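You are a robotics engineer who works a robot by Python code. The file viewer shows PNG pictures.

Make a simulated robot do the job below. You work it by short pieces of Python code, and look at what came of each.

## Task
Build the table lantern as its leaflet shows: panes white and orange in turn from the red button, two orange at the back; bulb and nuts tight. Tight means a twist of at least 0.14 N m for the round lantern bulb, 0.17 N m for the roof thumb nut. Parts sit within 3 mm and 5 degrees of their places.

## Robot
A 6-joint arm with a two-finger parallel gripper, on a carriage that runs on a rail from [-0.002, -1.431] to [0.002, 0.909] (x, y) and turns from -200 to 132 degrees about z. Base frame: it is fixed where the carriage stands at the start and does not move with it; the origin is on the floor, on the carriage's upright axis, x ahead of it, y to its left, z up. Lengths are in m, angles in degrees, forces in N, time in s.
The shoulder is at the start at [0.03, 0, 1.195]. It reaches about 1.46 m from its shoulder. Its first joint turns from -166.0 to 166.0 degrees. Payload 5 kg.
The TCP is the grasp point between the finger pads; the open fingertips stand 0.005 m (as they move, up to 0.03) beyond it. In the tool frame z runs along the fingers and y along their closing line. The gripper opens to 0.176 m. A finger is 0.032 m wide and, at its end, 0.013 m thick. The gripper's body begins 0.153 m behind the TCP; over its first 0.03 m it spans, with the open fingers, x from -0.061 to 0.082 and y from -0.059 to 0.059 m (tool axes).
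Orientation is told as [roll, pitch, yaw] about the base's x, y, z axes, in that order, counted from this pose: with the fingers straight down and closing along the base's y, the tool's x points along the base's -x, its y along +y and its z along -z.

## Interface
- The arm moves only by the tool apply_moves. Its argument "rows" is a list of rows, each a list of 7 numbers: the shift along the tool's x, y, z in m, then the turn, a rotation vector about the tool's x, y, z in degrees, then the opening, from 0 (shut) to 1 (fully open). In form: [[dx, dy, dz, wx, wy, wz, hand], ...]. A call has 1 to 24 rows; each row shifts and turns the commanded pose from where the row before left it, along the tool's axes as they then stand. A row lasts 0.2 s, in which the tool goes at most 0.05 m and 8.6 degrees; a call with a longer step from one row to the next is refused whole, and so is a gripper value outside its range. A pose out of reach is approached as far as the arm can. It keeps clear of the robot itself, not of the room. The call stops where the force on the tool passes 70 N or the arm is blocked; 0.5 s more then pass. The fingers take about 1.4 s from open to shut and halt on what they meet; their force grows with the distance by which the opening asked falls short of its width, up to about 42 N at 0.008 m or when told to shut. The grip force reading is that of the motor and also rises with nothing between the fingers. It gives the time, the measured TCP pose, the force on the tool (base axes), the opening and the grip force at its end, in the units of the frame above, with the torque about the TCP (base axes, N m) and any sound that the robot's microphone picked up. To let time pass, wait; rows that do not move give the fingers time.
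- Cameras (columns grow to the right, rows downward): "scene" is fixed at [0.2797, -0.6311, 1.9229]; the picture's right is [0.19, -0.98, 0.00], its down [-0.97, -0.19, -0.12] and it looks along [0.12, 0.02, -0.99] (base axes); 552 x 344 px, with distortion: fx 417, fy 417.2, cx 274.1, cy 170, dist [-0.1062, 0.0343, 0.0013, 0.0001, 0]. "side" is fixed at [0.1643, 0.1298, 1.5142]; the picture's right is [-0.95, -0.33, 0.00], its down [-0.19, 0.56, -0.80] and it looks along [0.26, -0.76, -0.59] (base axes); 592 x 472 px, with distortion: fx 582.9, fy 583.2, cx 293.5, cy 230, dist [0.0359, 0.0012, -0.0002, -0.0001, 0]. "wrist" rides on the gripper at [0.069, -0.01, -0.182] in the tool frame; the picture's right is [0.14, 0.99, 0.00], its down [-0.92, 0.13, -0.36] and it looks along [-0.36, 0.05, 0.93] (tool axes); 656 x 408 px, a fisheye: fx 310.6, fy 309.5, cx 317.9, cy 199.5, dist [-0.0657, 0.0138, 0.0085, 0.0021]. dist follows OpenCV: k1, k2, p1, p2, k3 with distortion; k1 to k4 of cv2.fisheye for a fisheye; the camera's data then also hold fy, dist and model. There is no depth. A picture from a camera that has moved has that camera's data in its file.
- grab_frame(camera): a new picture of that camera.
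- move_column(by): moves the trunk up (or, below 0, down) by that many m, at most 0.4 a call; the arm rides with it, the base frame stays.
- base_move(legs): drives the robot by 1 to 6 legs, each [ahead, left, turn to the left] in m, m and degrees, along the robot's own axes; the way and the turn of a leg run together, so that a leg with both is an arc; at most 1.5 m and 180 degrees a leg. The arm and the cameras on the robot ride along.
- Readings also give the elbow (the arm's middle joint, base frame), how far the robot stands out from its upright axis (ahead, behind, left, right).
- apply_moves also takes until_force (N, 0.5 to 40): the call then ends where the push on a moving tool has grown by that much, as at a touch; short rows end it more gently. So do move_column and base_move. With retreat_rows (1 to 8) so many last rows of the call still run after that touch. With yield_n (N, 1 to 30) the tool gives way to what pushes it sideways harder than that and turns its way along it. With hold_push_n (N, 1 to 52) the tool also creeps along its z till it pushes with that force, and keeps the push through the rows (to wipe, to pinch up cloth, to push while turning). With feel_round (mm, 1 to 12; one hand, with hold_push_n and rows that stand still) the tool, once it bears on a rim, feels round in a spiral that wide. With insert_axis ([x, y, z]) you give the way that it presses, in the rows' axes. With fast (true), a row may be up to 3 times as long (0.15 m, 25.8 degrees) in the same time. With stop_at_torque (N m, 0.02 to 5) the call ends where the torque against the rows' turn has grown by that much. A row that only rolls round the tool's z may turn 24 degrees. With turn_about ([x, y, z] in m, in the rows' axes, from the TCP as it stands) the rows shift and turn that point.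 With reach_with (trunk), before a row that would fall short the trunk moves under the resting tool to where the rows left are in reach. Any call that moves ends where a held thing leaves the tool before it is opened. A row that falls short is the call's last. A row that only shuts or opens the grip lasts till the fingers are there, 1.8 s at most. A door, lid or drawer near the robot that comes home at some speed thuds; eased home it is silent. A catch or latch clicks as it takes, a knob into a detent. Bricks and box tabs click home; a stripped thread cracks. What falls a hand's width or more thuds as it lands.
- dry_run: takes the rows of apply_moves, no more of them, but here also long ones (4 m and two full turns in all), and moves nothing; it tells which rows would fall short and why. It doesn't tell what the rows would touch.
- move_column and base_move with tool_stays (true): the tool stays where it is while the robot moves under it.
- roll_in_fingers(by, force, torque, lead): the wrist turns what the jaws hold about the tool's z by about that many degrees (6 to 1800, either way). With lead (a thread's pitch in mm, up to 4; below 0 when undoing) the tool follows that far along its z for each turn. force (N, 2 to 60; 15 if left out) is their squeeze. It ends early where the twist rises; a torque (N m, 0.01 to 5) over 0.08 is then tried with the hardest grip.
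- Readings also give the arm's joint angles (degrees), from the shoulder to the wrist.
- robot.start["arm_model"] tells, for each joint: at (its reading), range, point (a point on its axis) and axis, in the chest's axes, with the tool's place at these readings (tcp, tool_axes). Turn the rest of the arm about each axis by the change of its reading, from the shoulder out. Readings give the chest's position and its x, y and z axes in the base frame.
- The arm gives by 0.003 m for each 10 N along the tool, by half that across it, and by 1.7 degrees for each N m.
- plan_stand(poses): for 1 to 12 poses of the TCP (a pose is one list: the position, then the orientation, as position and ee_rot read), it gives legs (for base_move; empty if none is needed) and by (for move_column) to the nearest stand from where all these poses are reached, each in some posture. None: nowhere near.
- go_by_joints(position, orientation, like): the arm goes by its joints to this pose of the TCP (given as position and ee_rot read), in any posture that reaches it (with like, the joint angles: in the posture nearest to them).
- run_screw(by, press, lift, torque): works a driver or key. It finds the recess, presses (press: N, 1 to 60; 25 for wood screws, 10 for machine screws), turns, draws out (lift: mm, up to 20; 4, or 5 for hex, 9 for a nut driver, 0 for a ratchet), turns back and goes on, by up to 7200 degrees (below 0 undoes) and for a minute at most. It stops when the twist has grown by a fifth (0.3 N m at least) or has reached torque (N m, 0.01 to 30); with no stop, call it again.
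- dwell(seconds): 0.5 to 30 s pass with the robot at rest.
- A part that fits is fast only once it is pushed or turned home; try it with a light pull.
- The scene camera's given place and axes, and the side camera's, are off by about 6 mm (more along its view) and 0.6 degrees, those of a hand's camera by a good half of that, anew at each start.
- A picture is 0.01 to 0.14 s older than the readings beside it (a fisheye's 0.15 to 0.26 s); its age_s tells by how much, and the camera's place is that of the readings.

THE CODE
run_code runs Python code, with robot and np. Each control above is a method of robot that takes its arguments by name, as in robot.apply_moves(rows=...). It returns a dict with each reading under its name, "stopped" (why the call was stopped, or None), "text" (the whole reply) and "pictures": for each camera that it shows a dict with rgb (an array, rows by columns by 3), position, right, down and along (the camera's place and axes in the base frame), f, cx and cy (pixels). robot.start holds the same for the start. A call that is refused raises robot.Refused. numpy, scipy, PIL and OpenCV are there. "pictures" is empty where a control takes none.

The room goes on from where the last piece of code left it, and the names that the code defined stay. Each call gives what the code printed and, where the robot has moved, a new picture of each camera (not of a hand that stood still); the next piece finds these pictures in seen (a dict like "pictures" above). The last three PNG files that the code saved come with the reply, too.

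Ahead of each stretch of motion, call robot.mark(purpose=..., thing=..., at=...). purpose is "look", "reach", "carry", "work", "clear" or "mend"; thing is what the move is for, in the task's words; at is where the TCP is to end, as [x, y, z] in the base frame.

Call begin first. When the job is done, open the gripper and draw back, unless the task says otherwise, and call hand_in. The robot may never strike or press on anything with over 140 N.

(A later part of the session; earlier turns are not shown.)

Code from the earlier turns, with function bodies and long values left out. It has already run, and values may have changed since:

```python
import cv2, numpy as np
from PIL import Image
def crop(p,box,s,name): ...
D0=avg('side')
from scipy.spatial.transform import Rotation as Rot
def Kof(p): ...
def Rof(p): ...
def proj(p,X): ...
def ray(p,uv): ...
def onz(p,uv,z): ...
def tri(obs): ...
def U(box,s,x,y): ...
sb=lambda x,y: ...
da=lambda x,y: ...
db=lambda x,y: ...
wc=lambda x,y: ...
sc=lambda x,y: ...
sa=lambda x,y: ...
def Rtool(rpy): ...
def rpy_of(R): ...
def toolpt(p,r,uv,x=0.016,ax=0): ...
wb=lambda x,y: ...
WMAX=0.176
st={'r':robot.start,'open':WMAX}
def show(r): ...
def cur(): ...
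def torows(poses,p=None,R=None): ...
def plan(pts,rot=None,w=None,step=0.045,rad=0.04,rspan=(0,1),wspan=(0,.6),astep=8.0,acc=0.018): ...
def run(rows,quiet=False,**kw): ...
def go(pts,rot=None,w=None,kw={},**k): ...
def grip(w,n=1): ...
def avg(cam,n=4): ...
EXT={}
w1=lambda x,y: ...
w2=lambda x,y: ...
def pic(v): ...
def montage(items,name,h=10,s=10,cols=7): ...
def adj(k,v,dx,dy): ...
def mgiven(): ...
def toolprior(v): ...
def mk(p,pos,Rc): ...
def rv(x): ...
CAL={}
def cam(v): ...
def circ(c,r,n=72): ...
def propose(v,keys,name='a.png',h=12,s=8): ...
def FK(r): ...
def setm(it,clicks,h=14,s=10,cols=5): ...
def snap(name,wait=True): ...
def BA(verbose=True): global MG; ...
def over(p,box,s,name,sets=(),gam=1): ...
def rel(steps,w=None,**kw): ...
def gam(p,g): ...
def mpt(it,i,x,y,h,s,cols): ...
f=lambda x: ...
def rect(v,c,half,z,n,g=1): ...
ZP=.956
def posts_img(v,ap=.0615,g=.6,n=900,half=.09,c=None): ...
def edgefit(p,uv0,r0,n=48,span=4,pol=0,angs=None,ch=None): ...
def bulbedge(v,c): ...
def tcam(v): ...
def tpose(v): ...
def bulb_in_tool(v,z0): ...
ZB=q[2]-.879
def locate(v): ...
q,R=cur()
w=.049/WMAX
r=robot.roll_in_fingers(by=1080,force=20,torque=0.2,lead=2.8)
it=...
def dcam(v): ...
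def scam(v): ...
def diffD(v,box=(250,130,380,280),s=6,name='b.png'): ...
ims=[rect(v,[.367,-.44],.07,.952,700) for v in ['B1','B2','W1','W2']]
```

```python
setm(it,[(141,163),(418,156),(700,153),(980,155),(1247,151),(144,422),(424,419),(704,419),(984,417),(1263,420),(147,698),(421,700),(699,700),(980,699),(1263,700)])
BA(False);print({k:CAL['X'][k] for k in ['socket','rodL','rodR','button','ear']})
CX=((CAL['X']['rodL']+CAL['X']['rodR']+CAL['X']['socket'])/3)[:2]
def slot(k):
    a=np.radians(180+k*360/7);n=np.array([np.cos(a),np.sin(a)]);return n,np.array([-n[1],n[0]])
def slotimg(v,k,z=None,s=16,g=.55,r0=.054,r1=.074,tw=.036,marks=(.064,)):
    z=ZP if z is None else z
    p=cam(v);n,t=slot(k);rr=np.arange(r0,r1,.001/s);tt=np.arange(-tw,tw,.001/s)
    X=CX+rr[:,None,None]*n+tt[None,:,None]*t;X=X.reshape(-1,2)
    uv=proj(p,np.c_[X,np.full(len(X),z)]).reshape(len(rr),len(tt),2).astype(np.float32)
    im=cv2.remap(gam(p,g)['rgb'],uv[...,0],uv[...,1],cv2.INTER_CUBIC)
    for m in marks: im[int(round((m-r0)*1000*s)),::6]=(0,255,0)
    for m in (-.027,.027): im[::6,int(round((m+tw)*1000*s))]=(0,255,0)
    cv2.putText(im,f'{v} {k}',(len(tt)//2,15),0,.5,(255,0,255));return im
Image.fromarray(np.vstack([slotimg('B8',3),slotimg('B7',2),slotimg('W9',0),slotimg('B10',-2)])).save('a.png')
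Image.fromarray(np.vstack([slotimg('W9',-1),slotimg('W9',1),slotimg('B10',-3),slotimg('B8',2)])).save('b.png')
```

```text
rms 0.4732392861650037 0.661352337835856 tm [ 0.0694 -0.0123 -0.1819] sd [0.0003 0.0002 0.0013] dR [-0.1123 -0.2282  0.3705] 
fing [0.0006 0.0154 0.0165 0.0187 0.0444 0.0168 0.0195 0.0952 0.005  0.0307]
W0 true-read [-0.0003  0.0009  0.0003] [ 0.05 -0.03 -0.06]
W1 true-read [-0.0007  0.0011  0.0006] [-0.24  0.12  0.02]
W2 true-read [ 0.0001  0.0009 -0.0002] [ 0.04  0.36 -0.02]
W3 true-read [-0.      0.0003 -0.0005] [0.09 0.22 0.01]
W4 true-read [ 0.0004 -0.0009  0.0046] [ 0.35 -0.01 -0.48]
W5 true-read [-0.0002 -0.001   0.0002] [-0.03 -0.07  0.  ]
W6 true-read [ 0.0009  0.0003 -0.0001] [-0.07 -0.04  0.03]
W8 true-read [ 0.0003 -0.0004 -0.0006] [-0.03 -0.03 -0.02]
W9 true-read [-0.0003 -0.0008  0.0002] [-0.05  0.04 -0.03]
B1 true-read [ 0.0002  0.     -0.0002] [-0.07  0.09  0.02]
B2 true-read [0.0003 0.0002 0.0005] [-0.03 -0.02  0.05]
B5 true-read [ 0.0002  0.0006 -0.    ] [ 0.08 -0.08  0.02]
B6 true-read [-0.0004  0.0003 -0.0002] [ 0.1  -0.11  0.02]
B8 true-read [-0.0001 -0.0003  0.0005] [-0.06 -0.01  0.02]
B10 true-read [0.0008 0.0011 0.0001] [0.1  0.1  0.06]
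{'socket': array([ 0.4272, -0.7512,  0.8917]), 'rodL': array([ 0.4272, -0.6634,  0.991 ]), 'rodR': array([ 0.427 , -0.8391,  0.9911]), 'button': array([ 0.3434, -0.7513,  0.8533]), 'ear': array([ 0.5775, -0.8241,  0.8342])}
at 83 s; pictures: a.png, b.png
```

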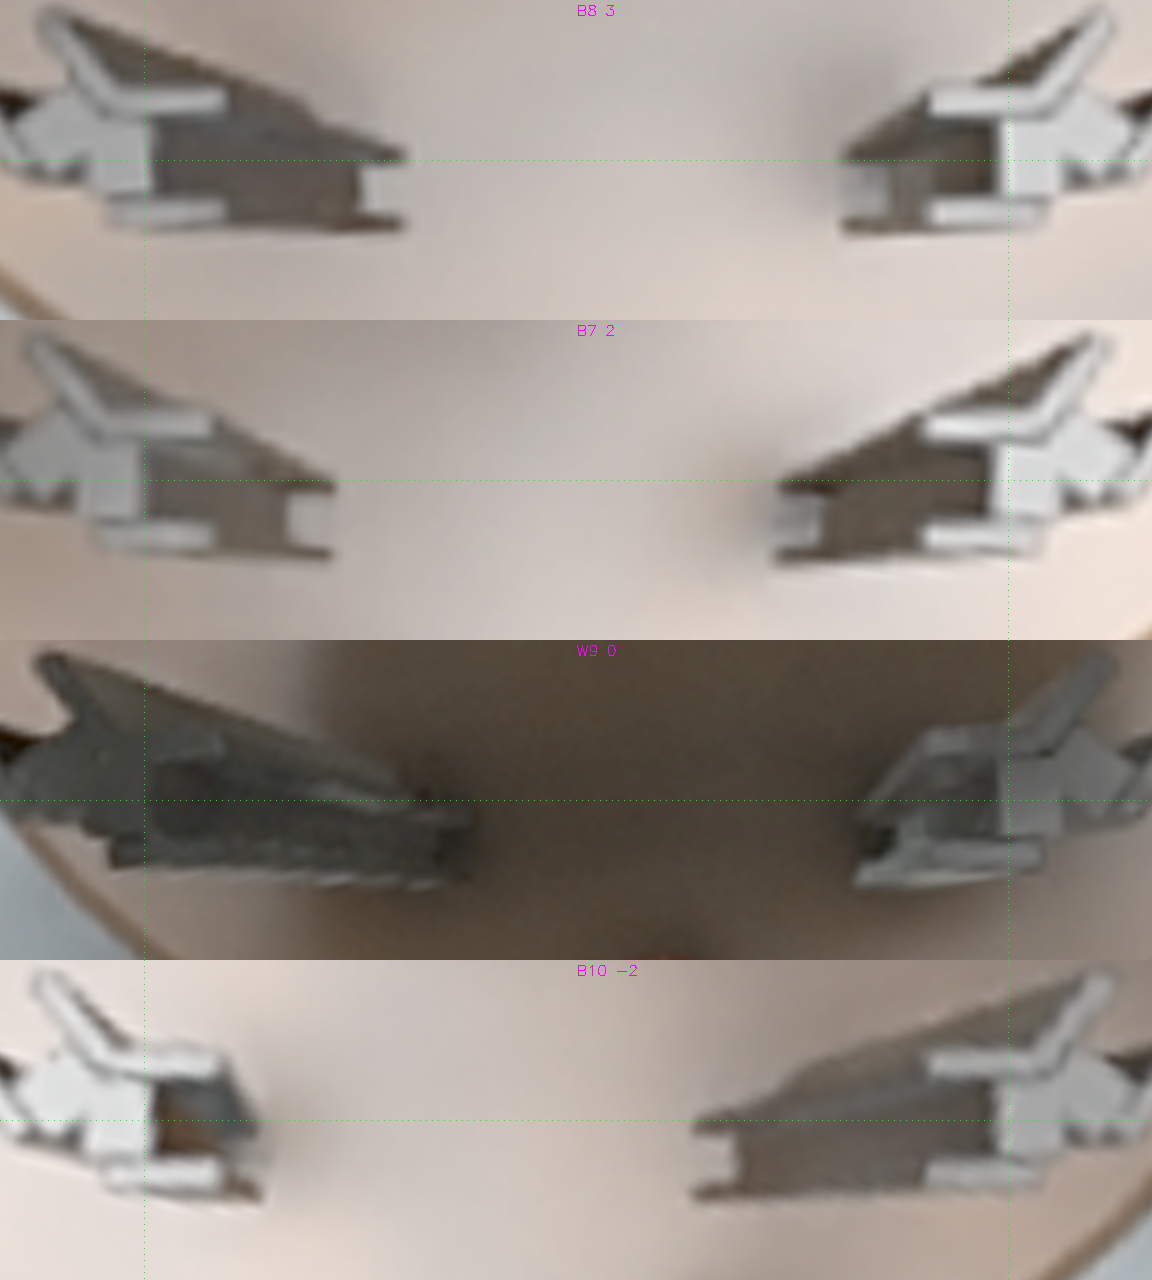

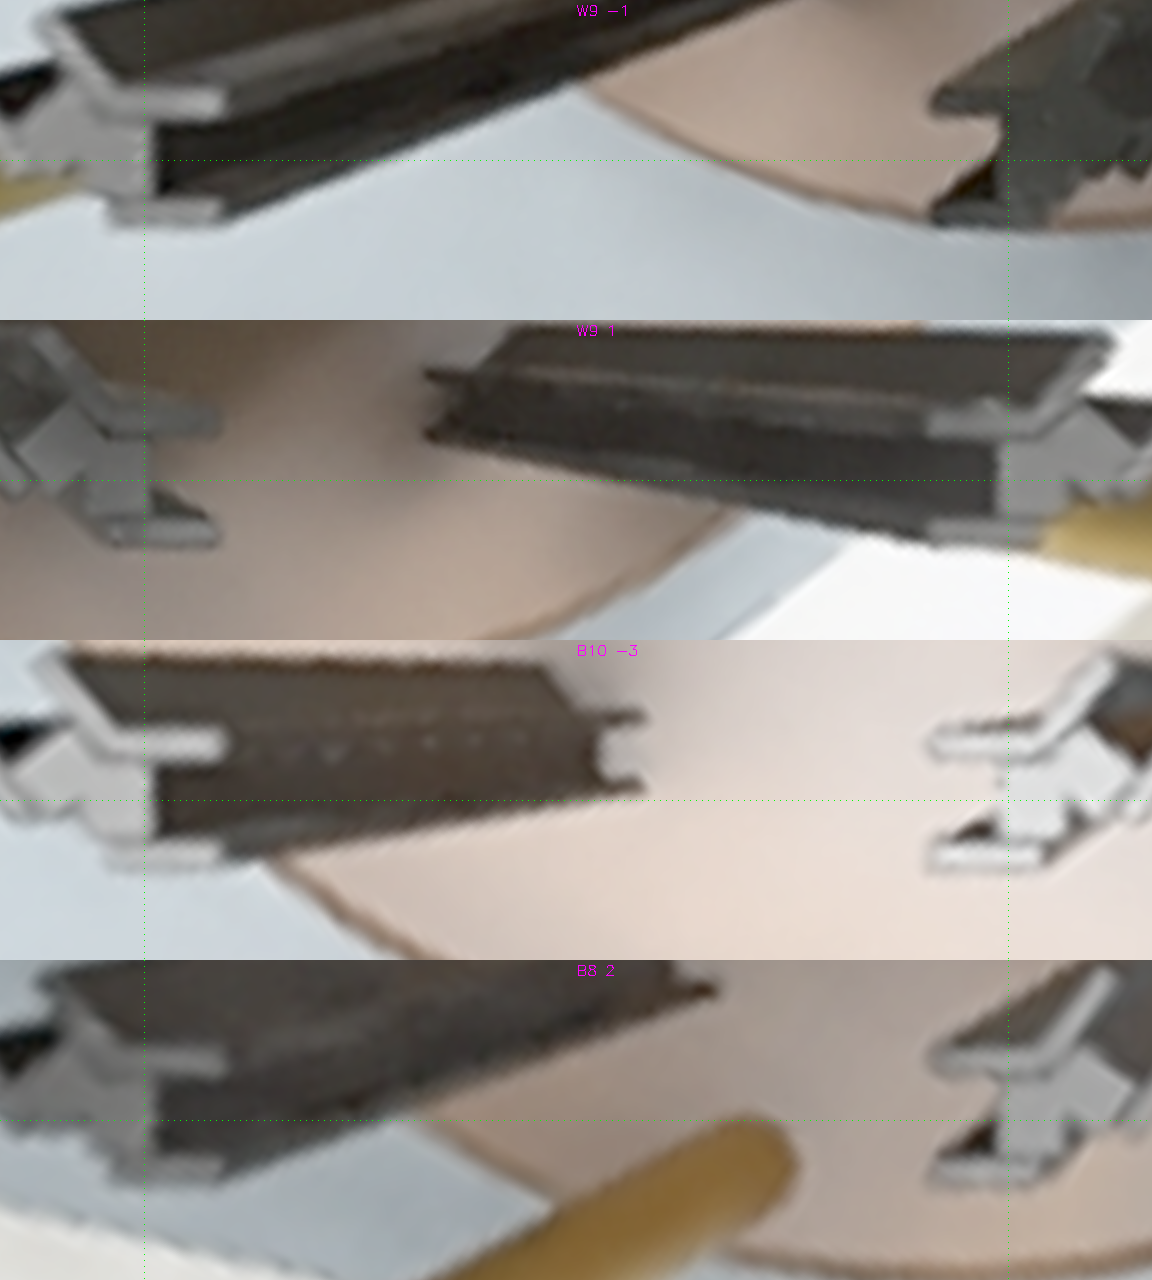

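```python
AP=.0638
LOG=[]
def run(rows,quiet=False,**kw):
    for i in range(0,len(rows),24):
        r=robot.apply_moves(rows=rows[i:i+24],**kw);LOG.append((st['r'],rows[i:i+24],kw,r));st['r']=r;st['open']=rows[i:i+24][-1][6]*WMAX
        if r['stopped']: break
    if not quiet: show(r)
    return r
def show(r):
    print('t',r['time'],'pos',r['position'],'rot',r['ee_rot'],'F',r['contact_force'],'T',r['wrist_torque'],'w',r['gripper_width'],'g',r['grip_force'],'stop',(r['stopped'] or '')[:90])
    std={'stopped','text','time','position','ee_rot','contact_force','wrist_torque','gripper_width','grip_force','joint angles','elbow','trunk travel left (down, up)','robot x, y, heading','stands out','chest position','chest axes','pictures',"joints allow a turn about the tool's z of"}
    for l in r['text'].split('\n'):
        if l.split(':')[0] not in std and not l.startswith('stopped in row'): print('   |',l)
PY=dict(zip(['o1','o2','o3','o4','w1','w2','w3'],-.3845+.0342*np.arange(3,-4,-1)));PX=.3672;PZ=.9535
q,R=cur()
ps=plan([[q[0]+.0005,q[1]+.001,1.06],[PX,PY['o1'],1.05],[PX,PY['o1'],.995]],rot=0,w=.018,rad=.04,rspan=(.15,.85),wspan=(.14,1),acc=.012)
ps=[(a,b,.05 if c>.03 else c) for a,b,c in ps]
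rows=torows(ps);print(len(rows));print(robot.dry_run(rows=torows(ps[1::2]+[ps[-1],(np.array([PX,PY['o1'],.96]),Rtool([0,0,0]),.02),(np.array([PX,PY['o1'],1.14]),Rtool([0,0,0]),.02)]))['text'])
print(np.array([p[0] for p in ps]))
```

```text
24
every row is in reach
[[ 0.4264 -0.7524  0.9478]
 [ 0.4265 -0.7523  0.9663]
 [ 0.4266 -0.752   0.9962]
 [ 0.4265 -0.749   1.0351]
 [ 0.4242 -0.7305  1.0529]
 [ 0.421  -0.7048  1.0584]
 [ 0.4176 -0.6785  1.0584]
 [ 0.4143 -0.6522  1.0579]
 [ 0.4109 -0.6258  1.0573]
 [ 0.4076 -0.5995  1.0568]
 [ 0.4042 -0.5731  1.0562]
 [ 0.4009 -0.5468  1.0556]
 [ 0.3975 -0.5205  1.0551]
 [ 0.3942 -0.4941  1.0545]
 [ 0.3908 -0.4678  1.054 ]
 [ 0.3875 -0.4415  1.0534]
 [ 0.3841 -0.4151  1.0528]
 [ 0.3808 -0.3888  1.0523]
 [ 0.3774 -0.3625  1.0517]
 [ 0.3741 -0.3361  1.0512]
 [ 0.3693 -0.2982  1.0451]
 [ 0.3673 -0.2827  1.0208]
 [ 0.3672 -0.2819  1.0023]
 [ 0.3672 -0.2819  0.995 ]]
at 83 s; pictures: scene, wrist, side
```

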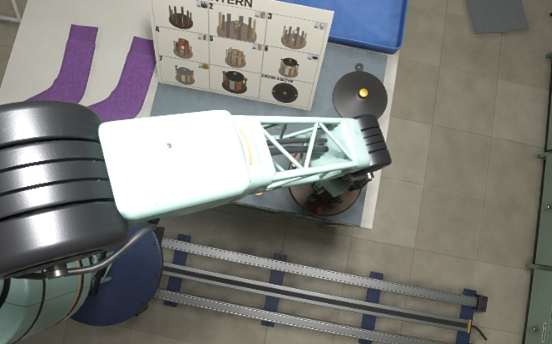

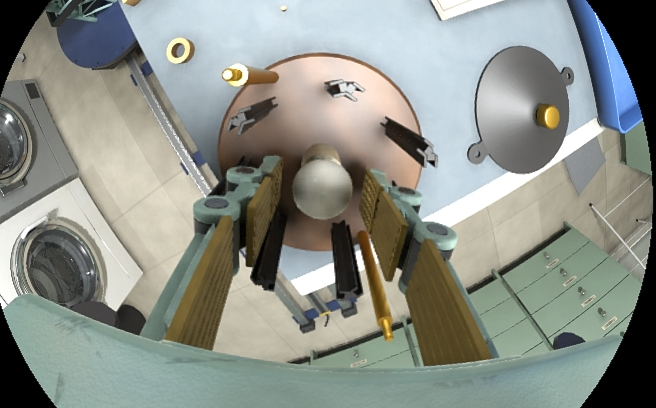

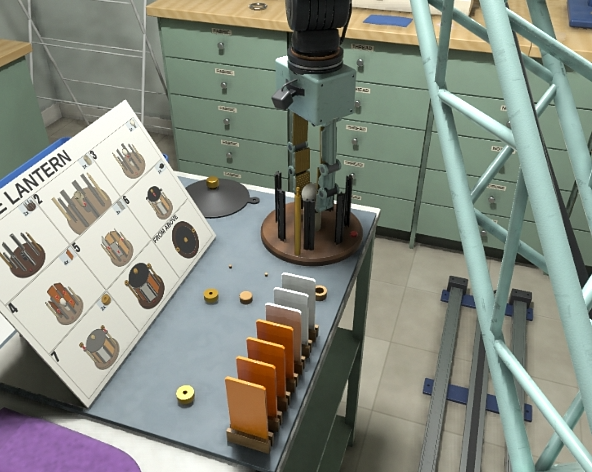

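```python
robot.mark(purpose='reach',thing='orange pane',at=[PX,PY['o1'],0.966])
run(rows)
snap('P1')
def paneimg(v,y,s=16,g=.8,z=None):
    z=PZ if z is None else z
    p=cam(v);yy=np.arange(-.012,.012,.001/s);xx=np.arange(-.036,.036,.001/s)
    X=np.stack([PX+xx[None,:]+0*yy[:,None],y+yy[:,None]+0*xx[None,:],np.full((len(yy),len(xx)),z)],-1).reshape(-1,3)
    uv=proj(p,X).reshape(len(yy),len(xx),2).astype(np.float32);im=cv2.remap(gam(p,g)['rgb'],uv[...,0],uv[...,1],cv2.INTER_CUBIC)
    for m in (-.002,.002): im[int(round((m+.012)*1000*s)),::8]=(0,255,0)
    for m in (-.026,.026): im[::8,int(round((m+.036)*1000*s))]=(0,255,0)
    cv2.putText(im,v,(5,15),0,.5,(255,0,255));return im
Image.fromarray(np.vstack([paneimg('P1',PY['o1']),paneimg('W2',PY['o1']),paneimg('W1',PY['o1'])])).save('a.png')
crop(cam('P1'),(230,90,420,260),6,'b.png')
```

```text
t 88.5 pos [0.3659, -0.2812, 0.9963] rot [0.1, -0.1, 0.4] F [-0.5, 0.6, -0.5] T [-0.05, -0.02, 0.01] w 0.0175 g 0.1 stop 
P1 pose [ 0.366  -0.2813  0.9962] [0.1, -0.1, 0.4] Fmean [-0.04, 0.18, 0.19] cam in tool [ 0.0679 -0.0104 -0.1838]
at 89 s; pictures: scene, wrist, side, a.png, b.png
```

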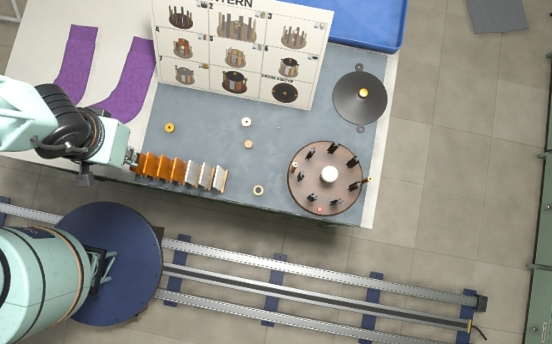

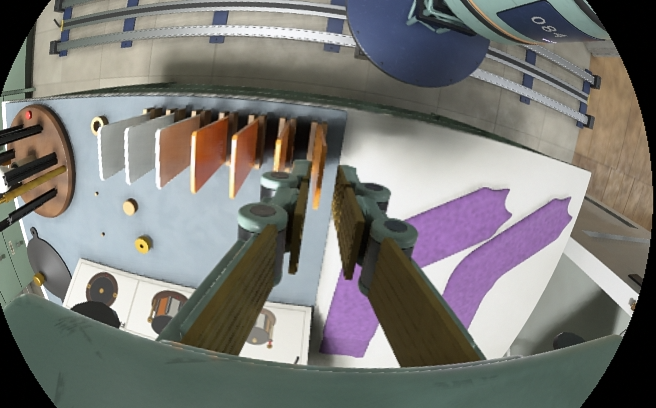

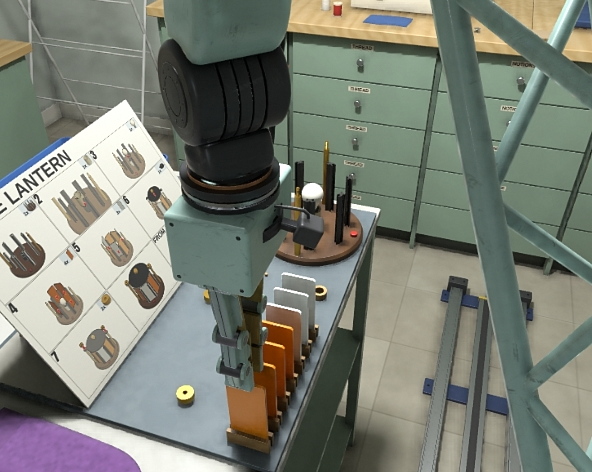

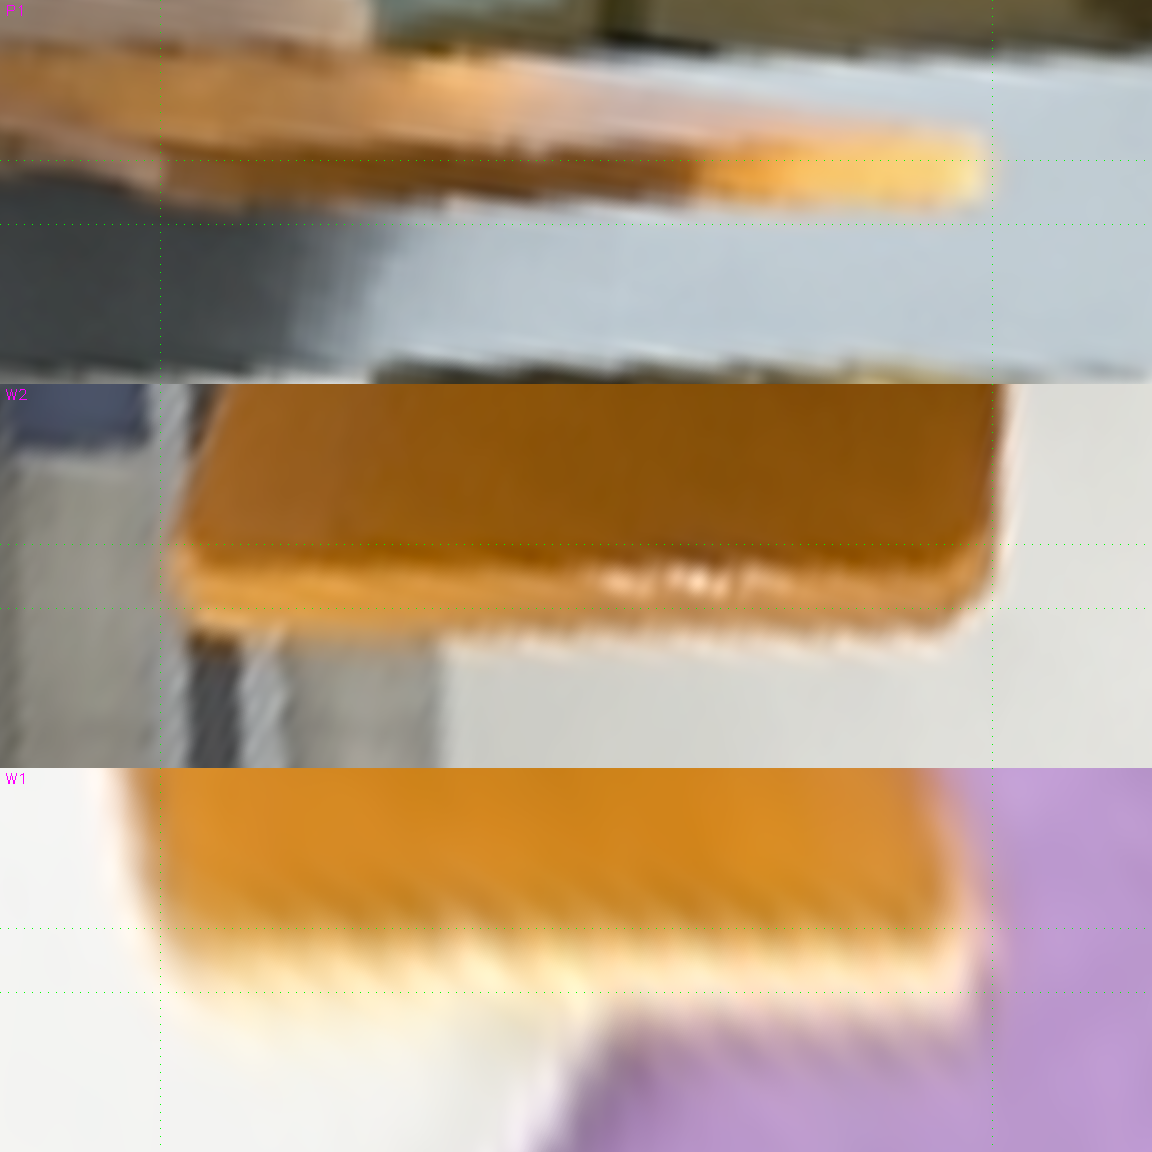

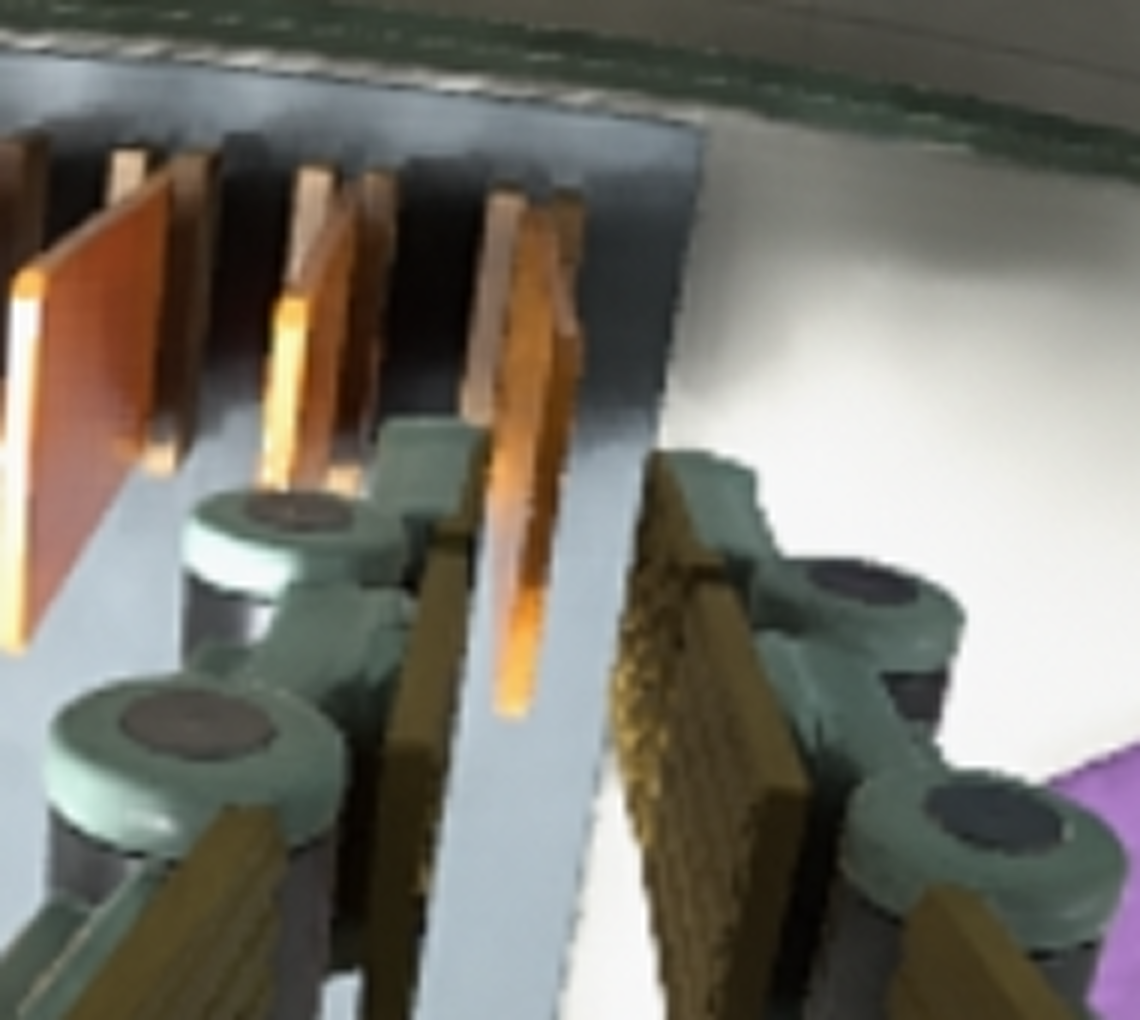

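```python
it=propose('P1',['nutB','disc','ball1','ball2','button'])
montage(it,'a.png',h=14,s=10,cols=5)
PY=dict(zip(['o1','o2','o3','o4','w1','w2','w3'],-.385+.034*np.arange(3,-4,-1)));PZ=.955
Image.fromarray(np.vstack([paneimg(v,PY[k],s=10) for v,k in [('P1','w3'),('W2','w3'),('P1','o4'),('W2','o4'),('B1','w1'),('P1','o3')]])).save('b.png')
```

```text
at 89 s; pictures: a.png, b.png
```

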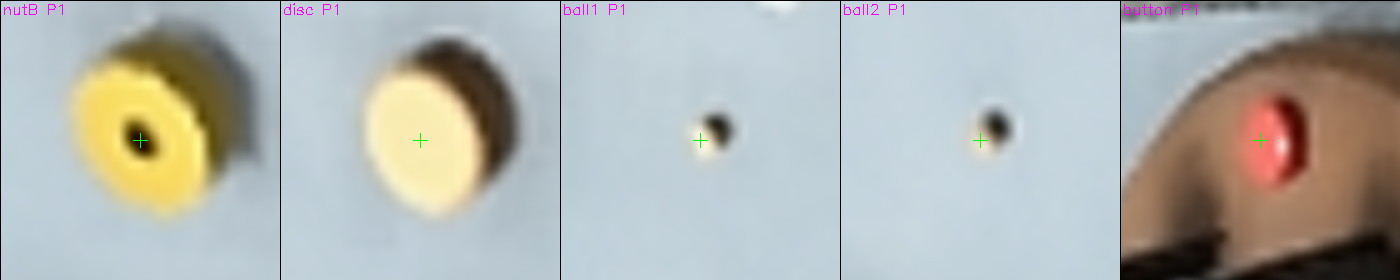

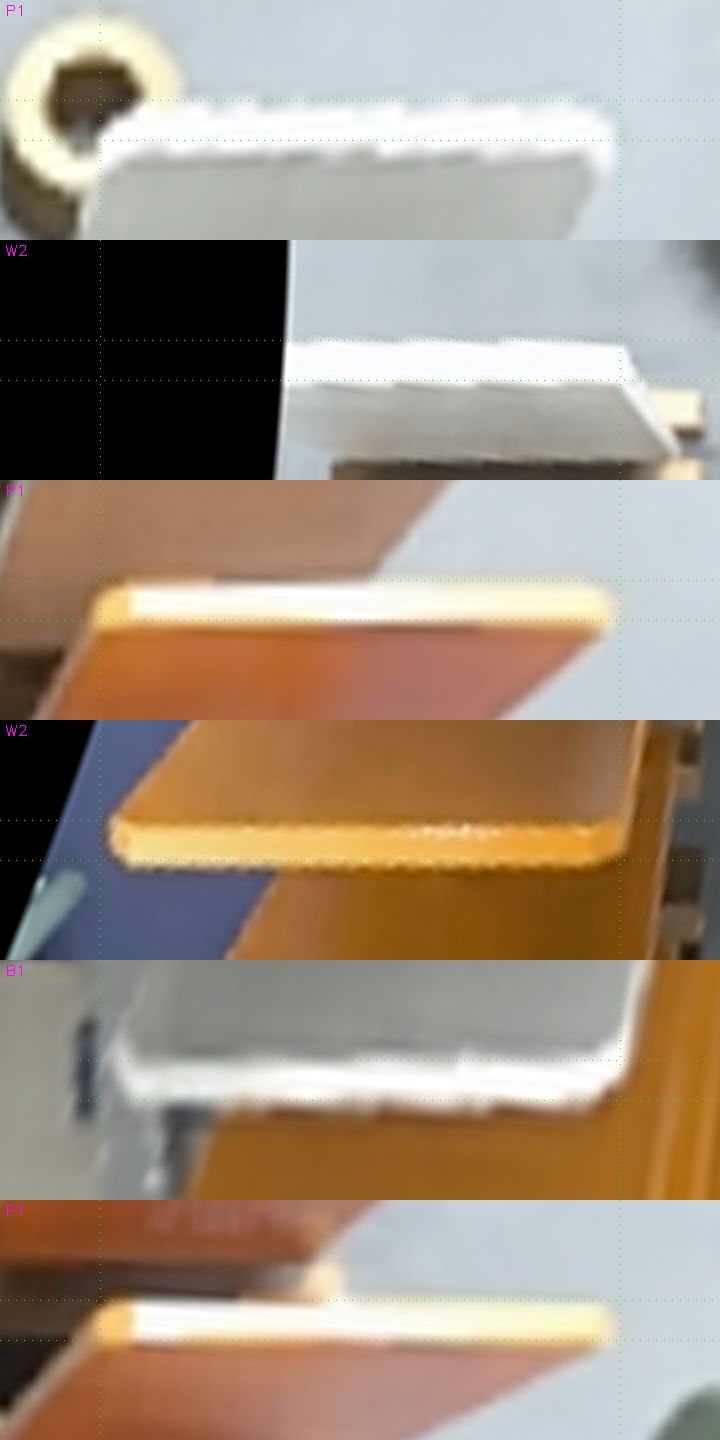

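```python
setm(it,[(141,139),(423,142),(705,139),(984,137),(1266,143)])
PY={k:v+.0004 for k,v in PY.items()};PX=.3673
q,R=locate('P1')
def approach(q,R,tgt,yaw,fr=(.2,.3,.25,.15,.07,.03),w=None,gain=1,rgain=.7,**kw):
    d=np.array(tgt)-q;a=Rot.from_matrix(Rtool([0,0,yaw])@R.T).as_rotvec(degrees=True)*rgain
    return rel([[*(d[:2]*gain*(.5 if i<2 else 0)),d[2]*f_,*(a*(.5 if i<2 else 0))] for i,f_ in enumerate(fr)],w=w,**kw)
approach(q,R,[PX,PY['o1']-.0002,.967],0)
snap('P1b')
Image.fromarray(paneimg('P1b',PY['o1'])).save('a.png')
def toolover(v,box,s,name,sets,g=1): over(tcam(v),box,s,name,sets,g)
def line(a,b,n=30): return np.linspace(a,b,n)
zt=cur()[0][2]-PZ
toolover('P1b',(270,110,380,240),8,'b.png',[np.r_[line([-.026,-.002,zt],[.026,-.002,zt]),line([-.026,.002,zt],[.026,.002,zt])],np.r_[line([.026,-.002,zt],[.026,-.002,zt+.123]),line([.026,.002,zt],[.026,.002,zt+.123])]])
```

```text
P1 true [ 0.366  -0.2816  0.9969] [ 0.0299 -0.1166  0.387 ] rms 0.16321415821619084
t 90.6 pos [0.3661, -0.2828, 0.9663] rot [0.1, -0.2, -0.2] F [-0.5, -1.0, -0.1] T [-0.01, 0.01, -0.01] w 0.0175 g 0.0 stop 
P1b pose [ 0.3662 -0.2828  0.9662] [0.1, -0.2, -0.2] Fmean [-0.06, -0.05, 0.04] cam in tool [ 0.067  -0.0096 -0.1823]
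at 91 s; pictures: scene, wrist, side, a.png, b.png
```

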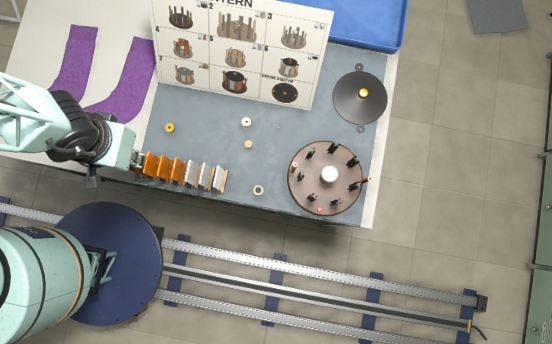

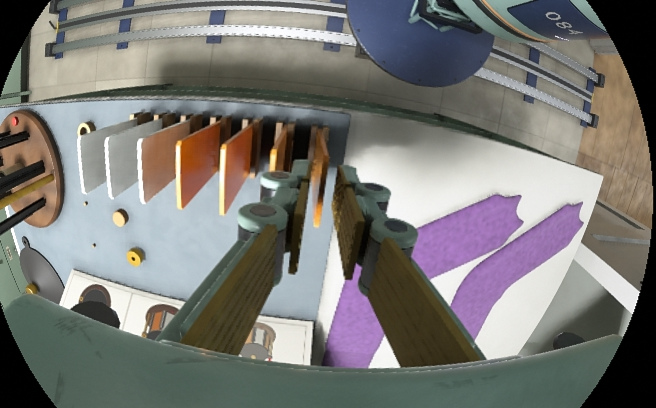

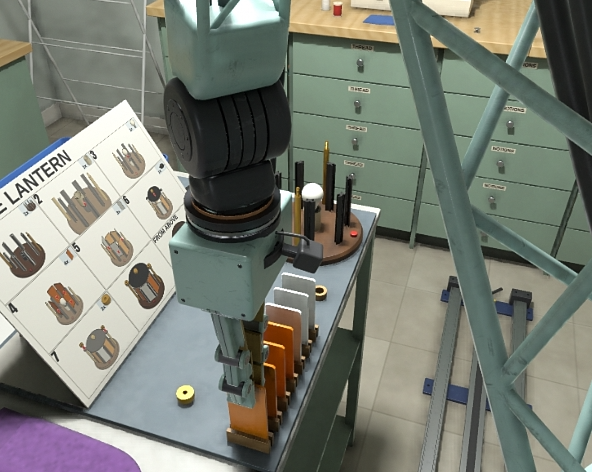

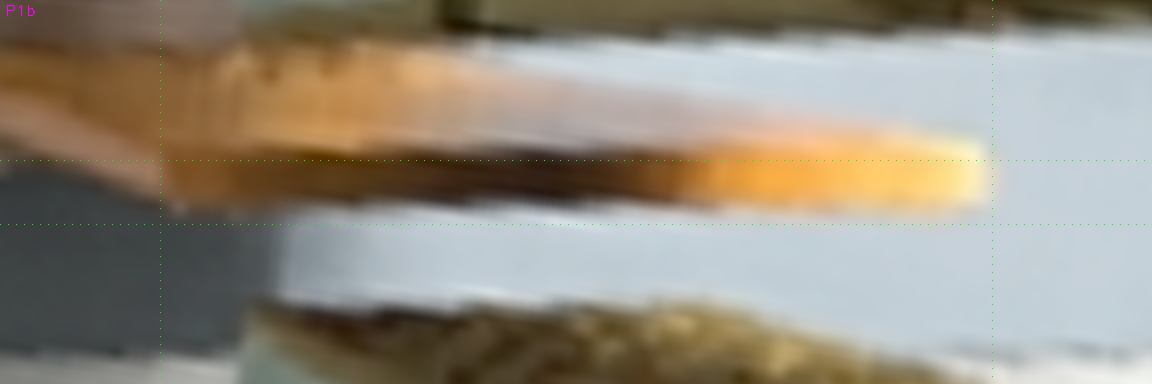

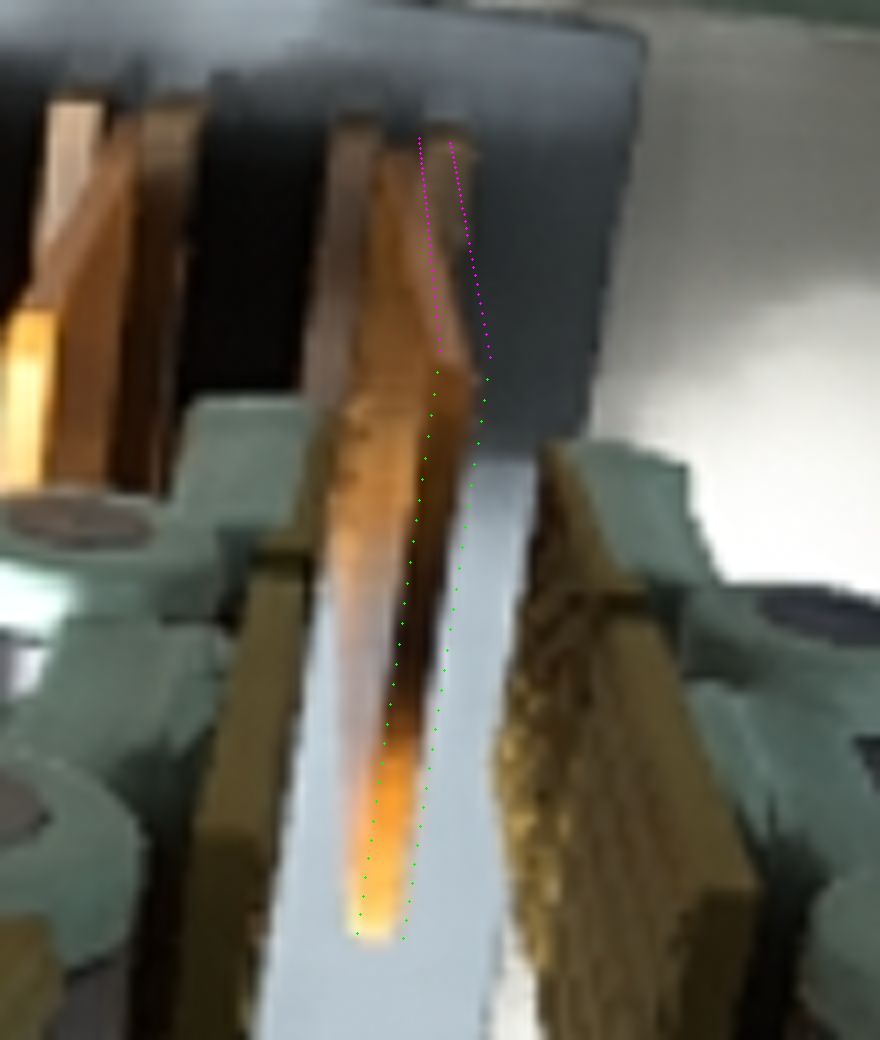

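```python
q,R=cur()
run([[*(R.T@[.0005,-.0024,.0003]),0,0,0,.018/WMAX],[*(R.T@[.0003,-.0018,0]),0,0,0,.018/WMAX],[0,0,0,0,0,0,0]])
snap('P1c')
def panesets(zt,dx=0): return [np.r_[line([dx-.026,-.002,zt],[dx+.026,-.002,zt]),line([dx-.026,.002,zt],[dx+.026,.002,zt])],np.r_[line([dx+.026,-.002,zt],[dx+.026,-.002,zt+.123],15),line([dx+.026,.002,zt],[dx+.026,.002,zt+.123],15),line([dx+.026,-.002,zt+.123],[dx-.026,-.002,zt+.123],15)]]
zt=tpose('P1c')[0][2]-PZ
toolover('P1c',(270,110,380,240),8,'b.png',panesets(zt))
crop(dcam('P1c'),(200,330,300,460),7,'a.png')
```

```text
t 92.4 pos [0.3679, -0.2875, 0.9662] rot [0.1, -0.2, -0.2] F [0.0, 0.3, 0.4] T [-0.01, 0.03, 0.0] w 0.004 g 36.9 stop 
P1c pose [ 0.3679 -0.2874  0.9662] [0.1, -0.2, -0.2] Fmean [-0.2, 0.02, 0.16] cam in tool [ 0.0698 -0.0084 -0.1828]
at 93 s; pictures: scene, wrist, side, b.png, a.png
```

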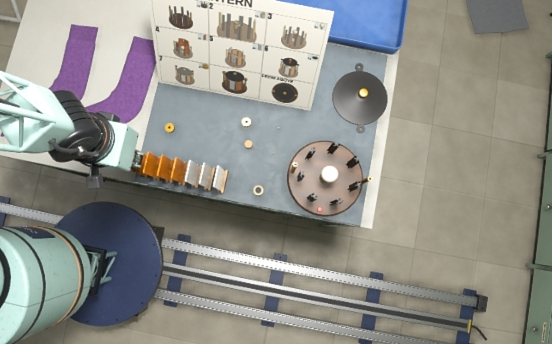

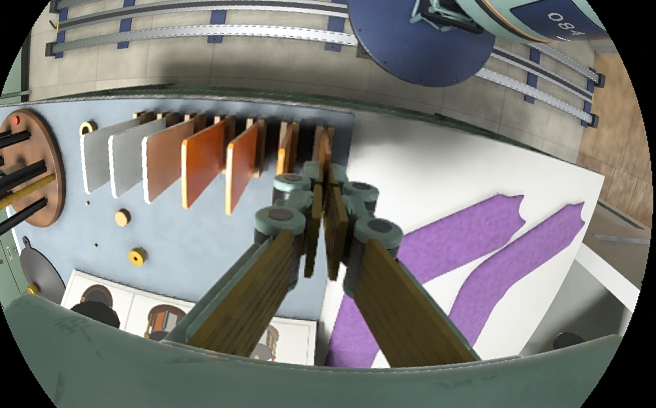

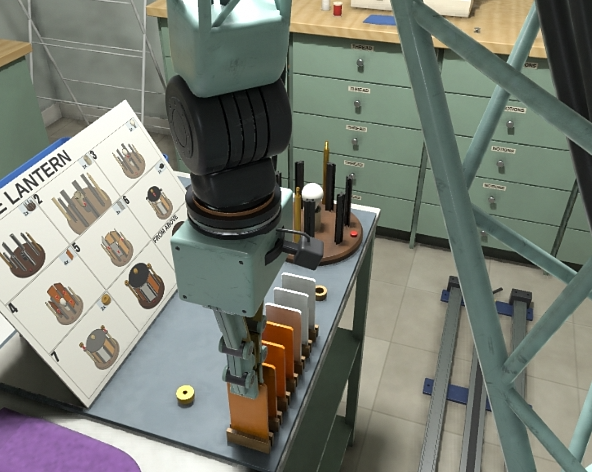

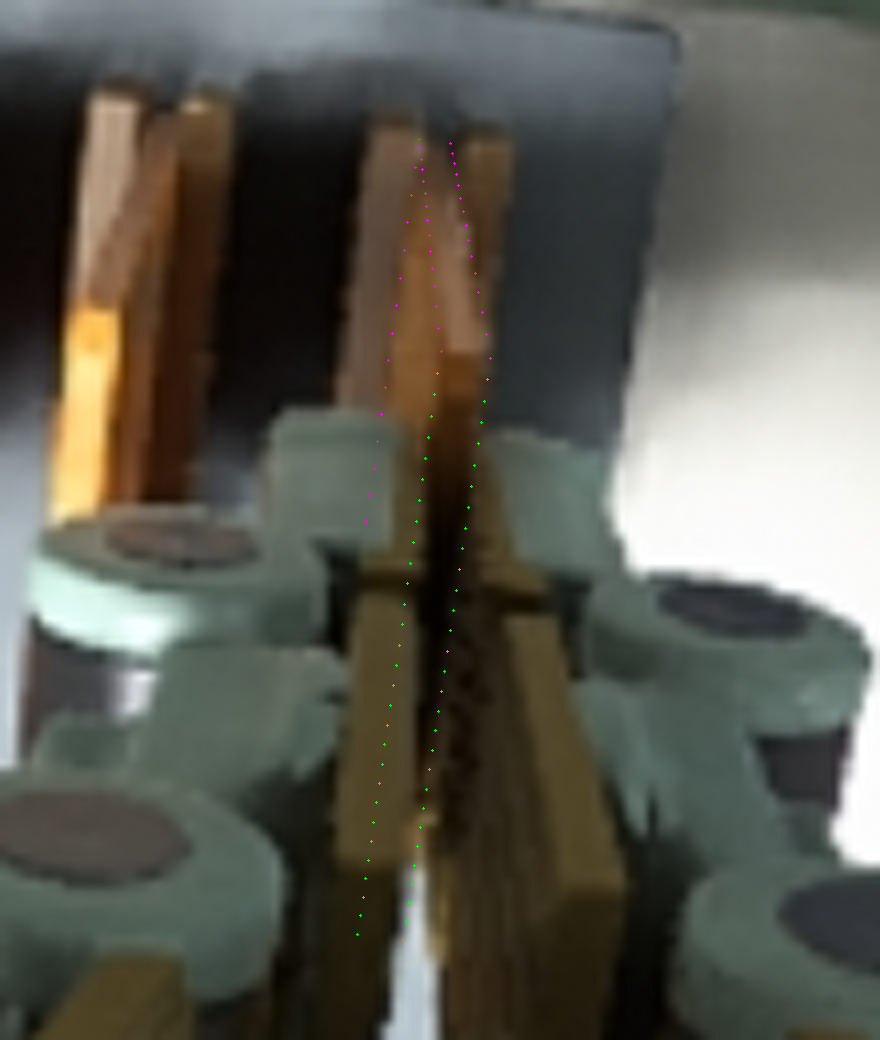

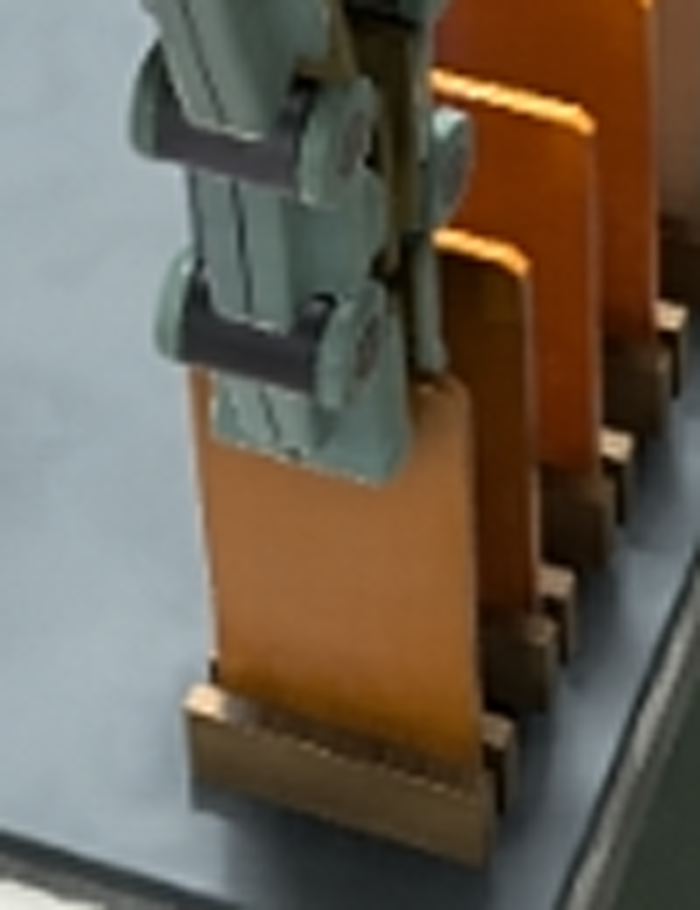

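```python
YAW={3:64.29,-3:-64.29,1:-38.57,-1:38.57,2:12.86,-2:-12.86,0:-90}
def slotpos(k): return CX+slot(k)[0]*AP
def carry(k,thing,zh=1.103,off=0):
    q,R=cur();c=slotpos(k)-Rtool([0,0,YAW[k]])[:2,0]*off
    robot.mark(purpose='carry',thing=thing,at=[float(c[0]),float(c[1]),0.986])
    go([[q[0],q[1],1.155],[*c,1.158],[*c,zh]],rot=YAW[k],rad=.04,rspan=(.27,.85),acc=.012)
carry(3,'orange pane')
snap('P1d')
it=propose('P1d',['button','rodL','rodR','ring','disc','ear','nutB','nutA','ball1','ball2'])
montage(it,'a.png',h=14,s=10,cols=5)
toolover('P1d',(280,100,370,190),12,'b.png',panesets(zt),g=.7)
def toworld(v,X):
    q,R=tpose(v);return q+np.array(X)@R.T
def outline(zt,dx=0,y=0): return np.r_[line([dx+.026,y,zt],[dx+.026,y,zt+.123]),line([dx-.026,y,zt],[dx-.026,y,zt+.123]),line([dx+.026,y,zt+.123],[dx-.026,y,zt+.123])]
over(dcam('P1d'),(255,90,345,200),9,'c.png',[toworld('P1d',outline(zt))])
```

```text
t 97.4 pos [0.4841, -0.7778, 1.1041] rot [0.1, 0.3, 64.4] F [-0.3, 0.7, -0.8] T [-0.03, 0.0, 0.02] w 0.004 g 37.2 stop 
P1d pose [ 0.4843 -0.7779  1.1037] [0.1, 0.3, 64.4] Fmean [-0.31, 0.01, -0.3] cam in tool [ 0.0682 -0.0104 -0.1824]
at 98 s; pictures: scene, wrist, side, a.png, b.png, c.png
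```

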